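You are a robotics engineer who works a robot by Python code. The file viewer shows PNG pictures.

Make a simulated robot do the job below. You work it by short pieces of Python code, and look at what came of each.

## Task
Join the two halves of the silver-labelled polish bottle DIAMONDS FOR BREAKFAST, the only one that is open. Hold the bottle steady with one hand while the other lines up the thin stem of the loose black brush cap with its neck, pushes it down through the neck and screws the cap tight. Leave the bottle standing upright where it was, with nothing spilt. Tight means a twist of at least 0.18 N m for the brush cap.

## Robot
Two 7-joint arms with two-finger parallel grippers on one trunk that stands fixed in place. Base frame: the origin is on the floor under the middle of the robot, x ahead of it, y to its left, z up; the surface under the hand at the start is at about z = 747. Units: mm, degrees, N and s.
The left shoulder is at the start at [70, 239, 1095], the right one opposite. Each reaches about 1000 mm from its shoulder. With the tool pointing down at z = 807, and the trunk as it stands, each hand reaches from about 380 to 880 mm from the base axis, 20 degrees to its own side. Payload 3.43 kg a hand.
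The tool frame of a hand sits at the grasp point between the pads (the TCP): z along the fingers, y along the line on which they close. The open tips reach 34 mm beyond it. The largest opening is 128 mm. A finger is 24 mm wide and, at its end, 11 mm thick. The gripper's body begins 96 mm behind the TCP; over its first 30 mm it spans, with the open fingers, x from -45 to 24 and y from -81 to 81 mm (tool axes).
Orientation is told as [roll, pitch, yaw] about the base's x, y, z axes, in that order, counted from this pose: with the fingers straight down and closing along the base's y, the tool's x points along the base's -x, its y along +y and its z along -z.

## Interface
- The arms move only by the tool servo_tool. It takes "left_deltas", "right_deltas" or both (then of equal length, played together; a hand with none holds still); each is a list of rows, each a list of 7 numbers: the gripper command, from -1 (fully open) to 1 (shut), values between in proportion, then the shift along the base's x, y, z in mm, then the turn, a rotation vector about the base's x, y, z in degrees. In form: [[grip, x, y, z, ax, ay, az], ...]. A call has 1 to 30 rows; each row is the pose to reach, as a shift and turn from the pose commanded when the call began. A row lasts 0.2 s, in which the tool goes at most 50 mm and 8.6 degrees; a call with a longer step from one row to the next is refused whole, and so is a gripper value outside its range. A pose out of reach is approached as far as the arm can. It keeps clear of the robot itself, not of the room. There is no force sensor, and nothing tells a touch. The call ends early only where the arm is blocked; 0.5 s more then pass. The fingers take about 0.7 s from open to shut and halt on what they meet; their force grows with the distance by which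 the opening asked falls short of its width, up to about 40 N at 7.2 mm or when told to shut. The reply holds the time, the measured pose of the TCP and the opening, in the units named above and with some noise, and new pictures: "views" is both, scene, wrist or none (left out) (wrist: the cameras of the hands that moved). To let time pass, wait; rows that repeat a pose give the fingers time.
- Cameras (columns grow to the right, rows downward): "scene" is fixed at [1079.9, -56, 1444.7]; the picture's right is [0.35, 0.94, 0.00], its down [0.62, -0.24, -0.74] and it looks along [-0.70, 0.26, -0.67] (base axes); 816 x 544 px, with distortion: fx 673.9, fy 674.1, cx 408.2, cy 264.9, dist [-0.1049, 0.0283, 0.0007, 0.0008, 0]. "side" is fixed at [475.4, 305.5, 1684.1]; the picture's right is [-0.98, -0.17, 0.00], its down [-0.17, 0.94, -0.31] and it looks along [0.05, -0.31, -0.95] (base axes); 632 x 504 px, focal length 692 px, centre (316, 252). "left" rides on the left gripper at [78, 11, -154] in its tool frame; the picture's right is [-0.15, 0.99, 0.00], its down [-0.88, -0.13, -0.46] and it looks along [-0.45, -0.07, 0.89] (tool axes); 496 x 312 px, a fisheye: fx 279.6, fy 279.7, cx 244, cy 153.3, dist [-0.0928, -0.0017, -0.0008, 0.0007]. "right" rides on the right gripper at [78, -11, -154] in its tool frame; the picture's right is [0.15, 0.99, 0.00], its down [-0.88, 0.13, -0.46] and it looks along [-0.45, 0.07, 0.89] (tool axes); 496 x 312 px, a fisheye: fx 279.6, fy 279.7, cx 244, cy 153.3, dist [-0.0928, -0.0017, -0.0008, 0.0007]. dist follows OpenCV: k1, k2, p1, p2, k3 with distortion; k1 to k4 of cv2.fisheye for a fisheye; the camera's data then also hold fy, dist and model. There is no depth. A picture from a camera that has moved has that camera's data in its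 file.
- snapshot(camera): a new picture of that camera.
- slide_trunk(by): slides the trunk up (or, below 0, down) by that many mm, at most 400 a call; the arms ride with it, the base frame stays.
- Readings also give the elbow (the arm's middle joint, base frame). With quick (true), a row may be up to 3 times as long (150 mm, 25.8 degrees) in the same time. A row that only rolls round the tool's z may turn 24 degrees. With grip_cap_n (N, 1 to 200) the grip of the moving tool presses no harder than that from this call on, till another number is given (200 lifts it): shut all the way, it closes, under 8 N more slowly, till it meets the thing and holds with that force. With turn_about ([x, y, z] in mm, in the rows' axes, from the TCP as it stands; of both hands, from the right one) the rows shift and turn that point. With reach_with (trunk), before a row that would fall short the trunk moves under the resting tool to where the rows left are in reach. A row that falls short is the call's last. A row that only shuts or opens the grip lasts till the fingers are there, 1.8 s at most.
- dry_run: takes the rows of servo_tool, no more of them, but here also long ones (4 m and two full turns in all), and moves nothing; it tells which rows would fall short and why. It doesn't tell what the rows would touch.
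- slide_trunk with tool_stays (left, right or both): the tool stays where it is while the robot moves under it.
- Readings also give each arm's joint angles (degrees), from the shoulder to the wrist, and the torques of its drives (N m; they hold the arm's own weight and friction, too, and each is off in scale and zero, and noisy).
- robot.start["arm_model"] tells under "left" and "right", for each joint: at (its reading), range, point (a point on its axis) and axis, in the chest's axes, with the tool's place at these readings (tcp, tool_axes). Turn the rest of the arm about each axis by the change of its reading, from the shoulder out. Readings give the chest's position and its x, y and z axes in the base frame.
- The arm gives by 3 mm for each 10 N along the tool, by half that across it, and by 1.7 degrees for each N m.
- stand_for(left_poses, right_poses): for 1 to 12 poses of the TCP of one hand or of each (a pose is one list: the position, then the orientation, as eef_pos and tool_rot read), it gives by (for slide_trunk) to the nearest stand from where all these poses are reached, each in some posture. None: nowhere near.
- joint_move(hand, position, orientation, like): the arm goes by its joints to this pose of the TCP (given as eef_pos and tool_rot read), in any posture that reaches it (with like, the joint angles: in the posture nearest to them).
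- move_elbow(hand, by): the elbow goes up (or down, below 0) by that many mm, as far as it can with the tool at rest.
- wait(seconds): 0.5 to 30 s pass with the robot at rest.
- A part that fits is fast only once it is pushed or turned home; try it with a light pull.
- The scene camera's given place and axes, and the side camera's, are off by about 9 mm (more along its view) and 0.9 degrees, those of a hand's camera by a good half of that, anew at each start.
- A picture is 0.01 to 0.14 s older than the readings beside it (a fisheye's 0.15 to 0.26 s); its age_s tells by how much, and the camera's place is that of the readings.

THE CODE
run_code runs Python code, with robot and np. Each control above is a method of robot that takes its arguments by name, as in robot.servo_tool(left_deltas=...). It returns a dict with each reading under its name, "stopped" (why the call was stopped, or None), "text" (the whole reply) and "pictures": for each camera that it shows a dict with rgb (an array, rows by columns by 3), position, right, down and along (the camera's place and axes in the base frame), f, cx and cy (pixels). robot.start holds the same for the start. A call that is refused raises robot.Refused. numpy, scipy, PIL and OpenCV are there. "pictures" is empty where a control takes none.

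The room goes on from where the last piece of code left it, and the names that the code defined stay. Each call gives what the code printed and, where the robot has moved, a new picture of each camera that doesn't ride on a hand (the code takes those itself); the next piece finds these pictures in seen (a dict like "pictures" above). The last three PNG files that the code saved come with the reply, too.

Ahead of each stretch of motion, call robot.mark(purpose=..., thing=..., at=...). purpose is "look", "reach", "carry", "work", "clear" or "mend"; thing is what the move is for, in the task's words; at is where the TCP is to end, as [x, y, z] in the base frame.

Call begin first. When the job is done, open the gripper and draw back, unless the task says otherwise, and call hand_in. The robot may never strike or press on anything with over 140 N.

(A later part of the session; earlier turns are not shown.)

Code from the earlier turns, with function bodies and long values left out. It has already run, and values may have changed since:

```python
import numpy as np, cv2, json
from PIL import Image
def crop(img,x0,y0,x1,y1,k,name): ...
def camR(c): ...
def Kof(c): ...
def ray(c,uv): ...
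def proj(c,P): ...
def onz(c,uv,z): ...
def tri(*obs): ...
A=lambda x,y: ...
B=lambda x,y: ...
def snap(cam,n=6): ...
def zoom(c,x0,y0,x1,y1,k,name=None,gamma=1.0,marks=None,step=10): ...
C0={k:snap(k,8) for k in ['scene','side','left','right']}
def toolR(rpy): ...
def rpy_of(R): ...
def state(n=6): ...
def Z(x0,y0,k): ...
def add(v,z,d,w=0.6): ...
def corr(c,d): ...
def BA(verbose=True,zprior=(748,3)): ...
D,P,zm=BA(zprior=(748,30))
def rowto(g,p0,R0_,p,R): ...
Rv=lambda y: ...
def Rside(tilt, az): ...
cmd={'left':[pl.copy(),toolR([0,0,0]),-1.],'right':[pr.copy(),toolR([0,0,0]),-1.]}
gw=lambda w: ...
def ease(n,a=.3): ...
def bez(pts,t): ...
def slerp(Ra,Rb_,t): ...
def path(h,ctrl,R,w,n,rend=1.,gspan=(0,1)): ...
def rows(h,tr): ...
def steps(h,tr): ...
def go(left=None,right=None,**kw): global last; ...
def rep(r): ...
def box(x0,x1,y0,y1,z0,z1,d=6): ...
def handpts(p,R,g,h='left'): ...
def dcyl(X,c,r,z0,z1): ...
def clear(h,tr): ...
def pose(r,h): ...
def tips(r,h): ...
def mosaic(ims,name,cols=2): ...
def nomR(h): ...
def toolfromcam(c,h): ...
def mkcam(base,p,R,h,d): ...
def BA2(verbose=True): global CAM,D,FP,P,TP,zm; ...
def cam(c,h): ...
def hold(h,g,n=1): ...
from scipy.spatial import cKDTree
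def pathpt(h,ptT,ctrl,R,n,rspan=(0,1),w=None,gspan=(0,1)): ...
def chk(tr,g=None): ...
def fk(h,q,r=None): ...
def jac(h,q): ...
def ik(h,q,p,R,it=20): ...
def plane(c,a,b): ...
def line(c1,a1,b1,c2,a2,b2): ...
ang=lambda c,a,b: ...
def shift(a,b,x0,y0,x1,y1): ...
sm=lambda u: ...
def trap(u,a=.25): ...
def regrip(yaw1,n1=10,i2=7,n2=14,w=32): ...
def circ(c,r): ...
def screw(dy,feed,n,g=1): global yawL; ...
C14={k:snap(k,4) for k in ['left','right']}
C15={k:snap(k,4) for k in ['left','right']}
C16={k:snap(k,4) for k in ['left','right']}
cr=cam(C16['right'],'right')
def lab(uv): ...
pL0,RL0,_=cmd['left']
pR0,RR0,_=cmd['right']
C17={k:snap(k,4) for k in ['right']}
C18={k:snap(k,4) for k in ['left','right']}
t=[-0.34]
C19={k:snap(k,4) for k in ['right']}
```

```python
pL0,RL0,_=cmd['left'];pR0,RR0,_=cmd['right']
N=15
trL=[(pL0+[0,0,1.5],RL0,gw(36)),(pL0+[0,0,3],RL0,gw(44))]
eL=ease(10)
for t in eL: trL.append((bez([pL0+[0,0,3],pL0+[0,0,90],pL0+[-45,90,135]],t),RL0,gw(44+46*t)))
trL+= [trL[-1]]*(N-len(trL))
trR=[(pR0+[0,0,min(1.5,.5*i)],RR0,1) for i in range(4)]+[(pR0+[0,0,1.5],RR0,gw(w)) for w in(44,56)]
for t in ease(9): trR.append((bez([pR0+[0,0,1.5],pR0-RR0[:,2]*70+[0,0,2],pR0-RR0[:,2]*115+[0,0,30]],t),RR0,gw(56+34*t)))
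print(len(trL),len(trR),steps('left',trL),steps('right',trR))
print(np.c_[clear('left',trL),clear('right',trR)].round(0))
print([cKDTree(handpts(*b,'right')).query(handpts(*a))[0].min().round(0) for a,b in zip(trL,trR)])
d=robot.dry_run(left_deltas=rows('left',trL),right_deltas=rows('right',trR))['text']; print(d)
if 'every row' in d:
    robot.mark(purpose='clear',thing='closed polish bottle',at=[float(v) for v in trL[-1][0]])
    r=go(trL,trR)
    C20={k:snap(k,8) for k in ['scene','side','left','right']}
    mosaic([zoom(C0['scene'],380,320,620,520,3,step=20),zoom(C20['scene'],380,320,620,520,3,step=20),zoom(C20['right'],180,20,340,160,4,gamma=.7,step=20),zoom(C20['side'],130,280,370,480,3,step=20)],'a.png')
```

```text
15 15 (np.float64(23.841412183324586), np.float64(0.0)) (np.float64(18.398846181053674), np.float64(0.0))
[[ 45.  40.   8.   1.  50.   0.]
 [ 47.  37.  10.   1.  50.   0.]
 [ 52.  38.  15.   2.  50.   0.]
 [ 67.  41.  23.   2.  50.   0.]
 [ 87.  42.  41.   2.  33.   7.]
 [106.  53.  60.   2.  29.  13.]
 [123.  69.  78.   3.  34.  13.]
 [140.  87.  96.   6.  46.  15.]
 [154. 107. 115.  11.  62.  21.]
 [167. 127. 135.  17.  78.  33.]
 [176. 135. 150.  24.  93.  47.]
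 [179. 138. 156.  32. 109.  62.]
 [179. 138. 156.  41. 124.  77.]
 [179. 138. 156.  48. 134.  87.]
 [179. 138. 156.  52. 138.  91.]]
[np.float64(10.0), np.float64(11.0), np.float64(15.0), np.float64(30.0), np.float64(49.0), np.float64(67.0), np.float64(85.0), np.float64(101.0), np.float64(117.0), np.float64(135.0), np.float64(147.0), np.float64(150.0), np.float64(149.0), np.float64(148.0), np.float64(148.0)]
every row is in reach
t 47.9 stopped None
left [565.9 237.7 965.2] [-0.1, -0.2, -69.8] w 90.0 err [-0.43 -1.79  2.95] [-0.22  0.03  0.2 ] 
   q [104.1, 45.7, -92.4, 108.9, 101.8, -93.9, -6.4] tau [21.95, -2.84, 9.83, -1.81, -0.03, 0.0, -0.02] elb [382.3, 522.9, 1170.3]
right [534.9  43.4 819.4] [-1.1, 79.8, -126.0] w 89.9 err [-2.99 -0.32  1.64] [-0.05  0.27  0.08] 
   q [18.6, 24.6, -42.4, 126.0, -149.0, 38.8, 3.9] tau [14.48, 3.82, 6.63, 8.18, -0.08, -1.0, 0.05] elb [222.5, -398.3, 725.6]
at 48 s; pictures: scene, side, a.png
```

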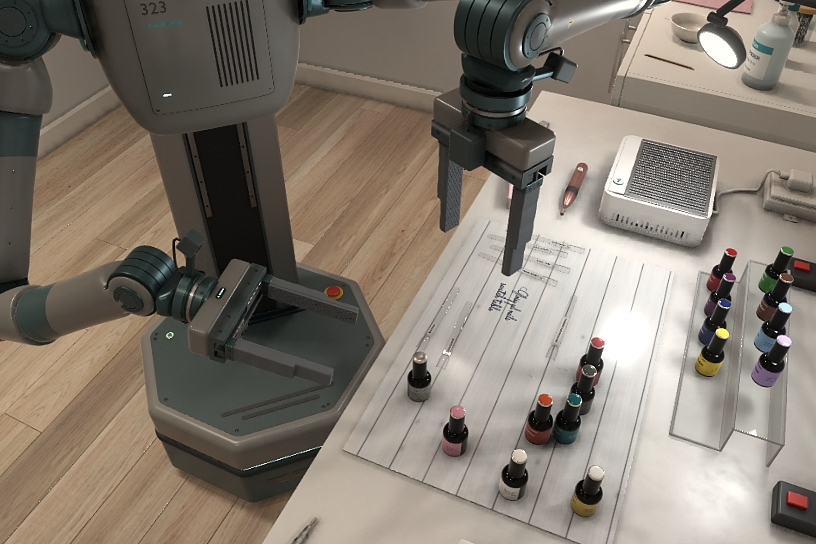

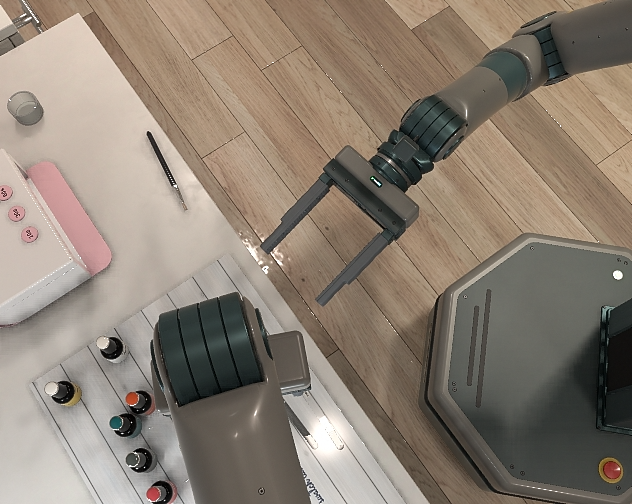

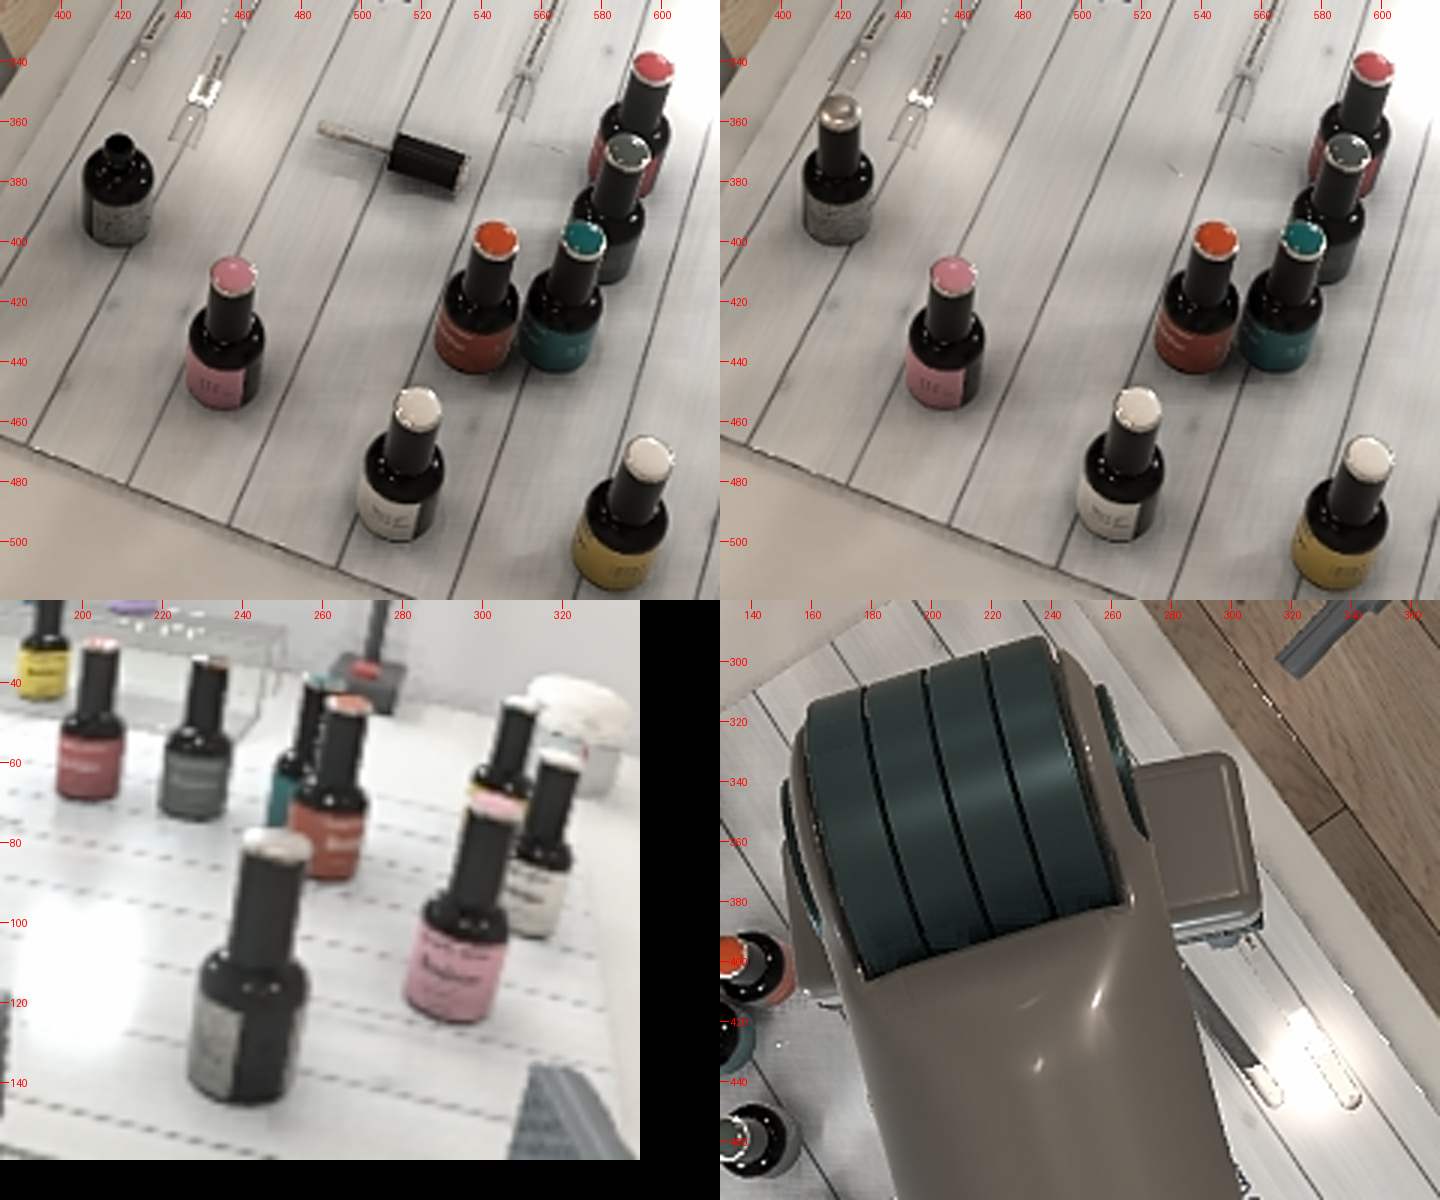

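```python
cs_=cam(C20['scene'],'scene');cr=cam(C20['right'],'right')
print('cap top',tri((cs_,(419.4,356.7)),(cr,(248.3,80.6))),'pink top',tri((cs_,(457.5,410.8)),(cr,(303.2,70.0))),'start neck',P['neck'])
print('body shift px',shift(C0['scene'],C20['scene'],404,378,436,405))
df=np.abs(cv2.GaussianBlur(C20['scene']['rgbf'],(0,0),1)-cv2.GaussianBlur(C0['scene']['rgbf'],(0,0),1)).max(2)
Image.fromarray(np.clip(df*5,0,255).astype(np.uint8)).save('b.png')
zoom(C20['left'],0,0,496,312,2,'a.png',step=40)
```

```text
cap top (array([610.56, 148.07, 821.52]), [0.237725088552262, 0.23772508855223098]) pink top (array([698.44, 158.73, 822.95]), [0.3990488237036128, 0.399048823703603]) start neck [610.47 147.92 800.45]
body shift px [ 0.08 -0.61  0.96]
at 48 s; pictures: b.png, a.png
```

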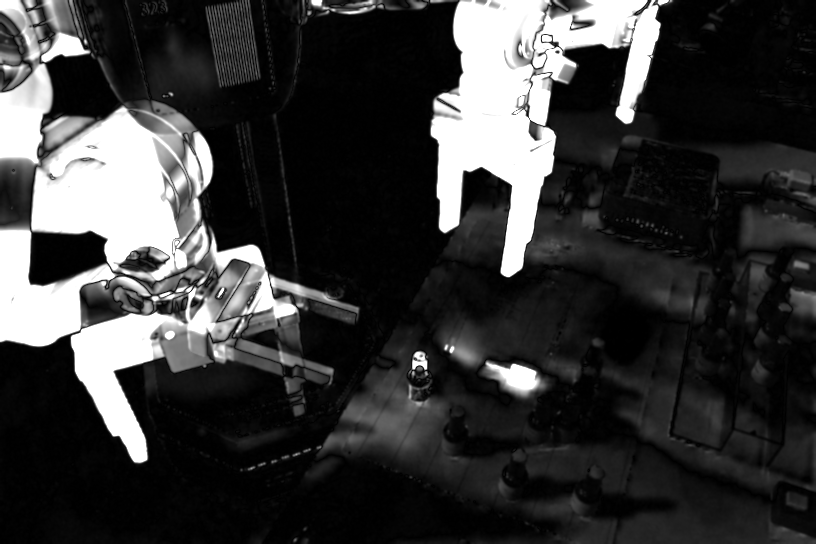

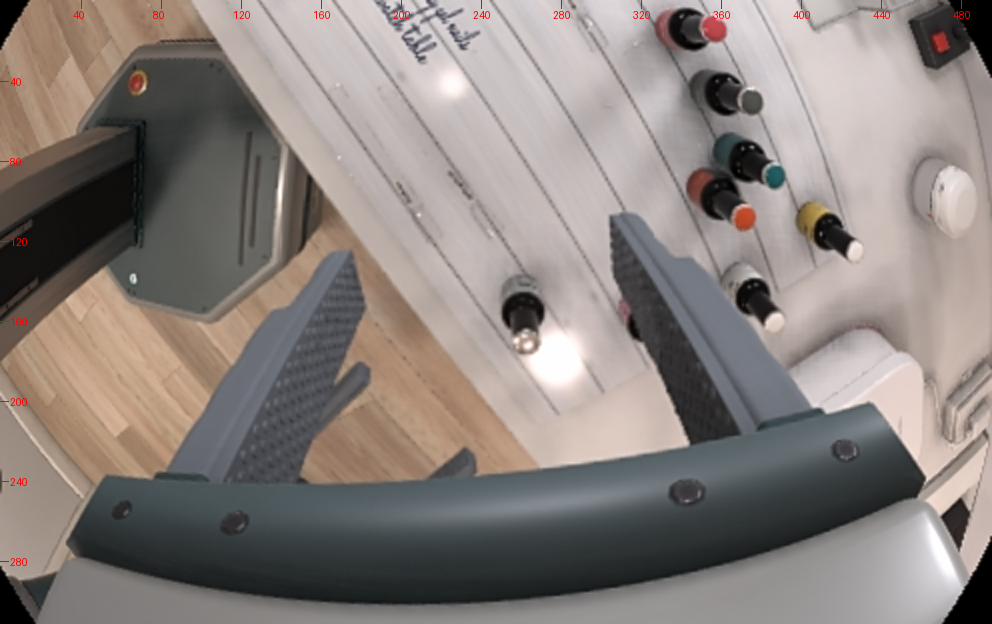

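Request:
hand_in()

```text
Handed in.
```

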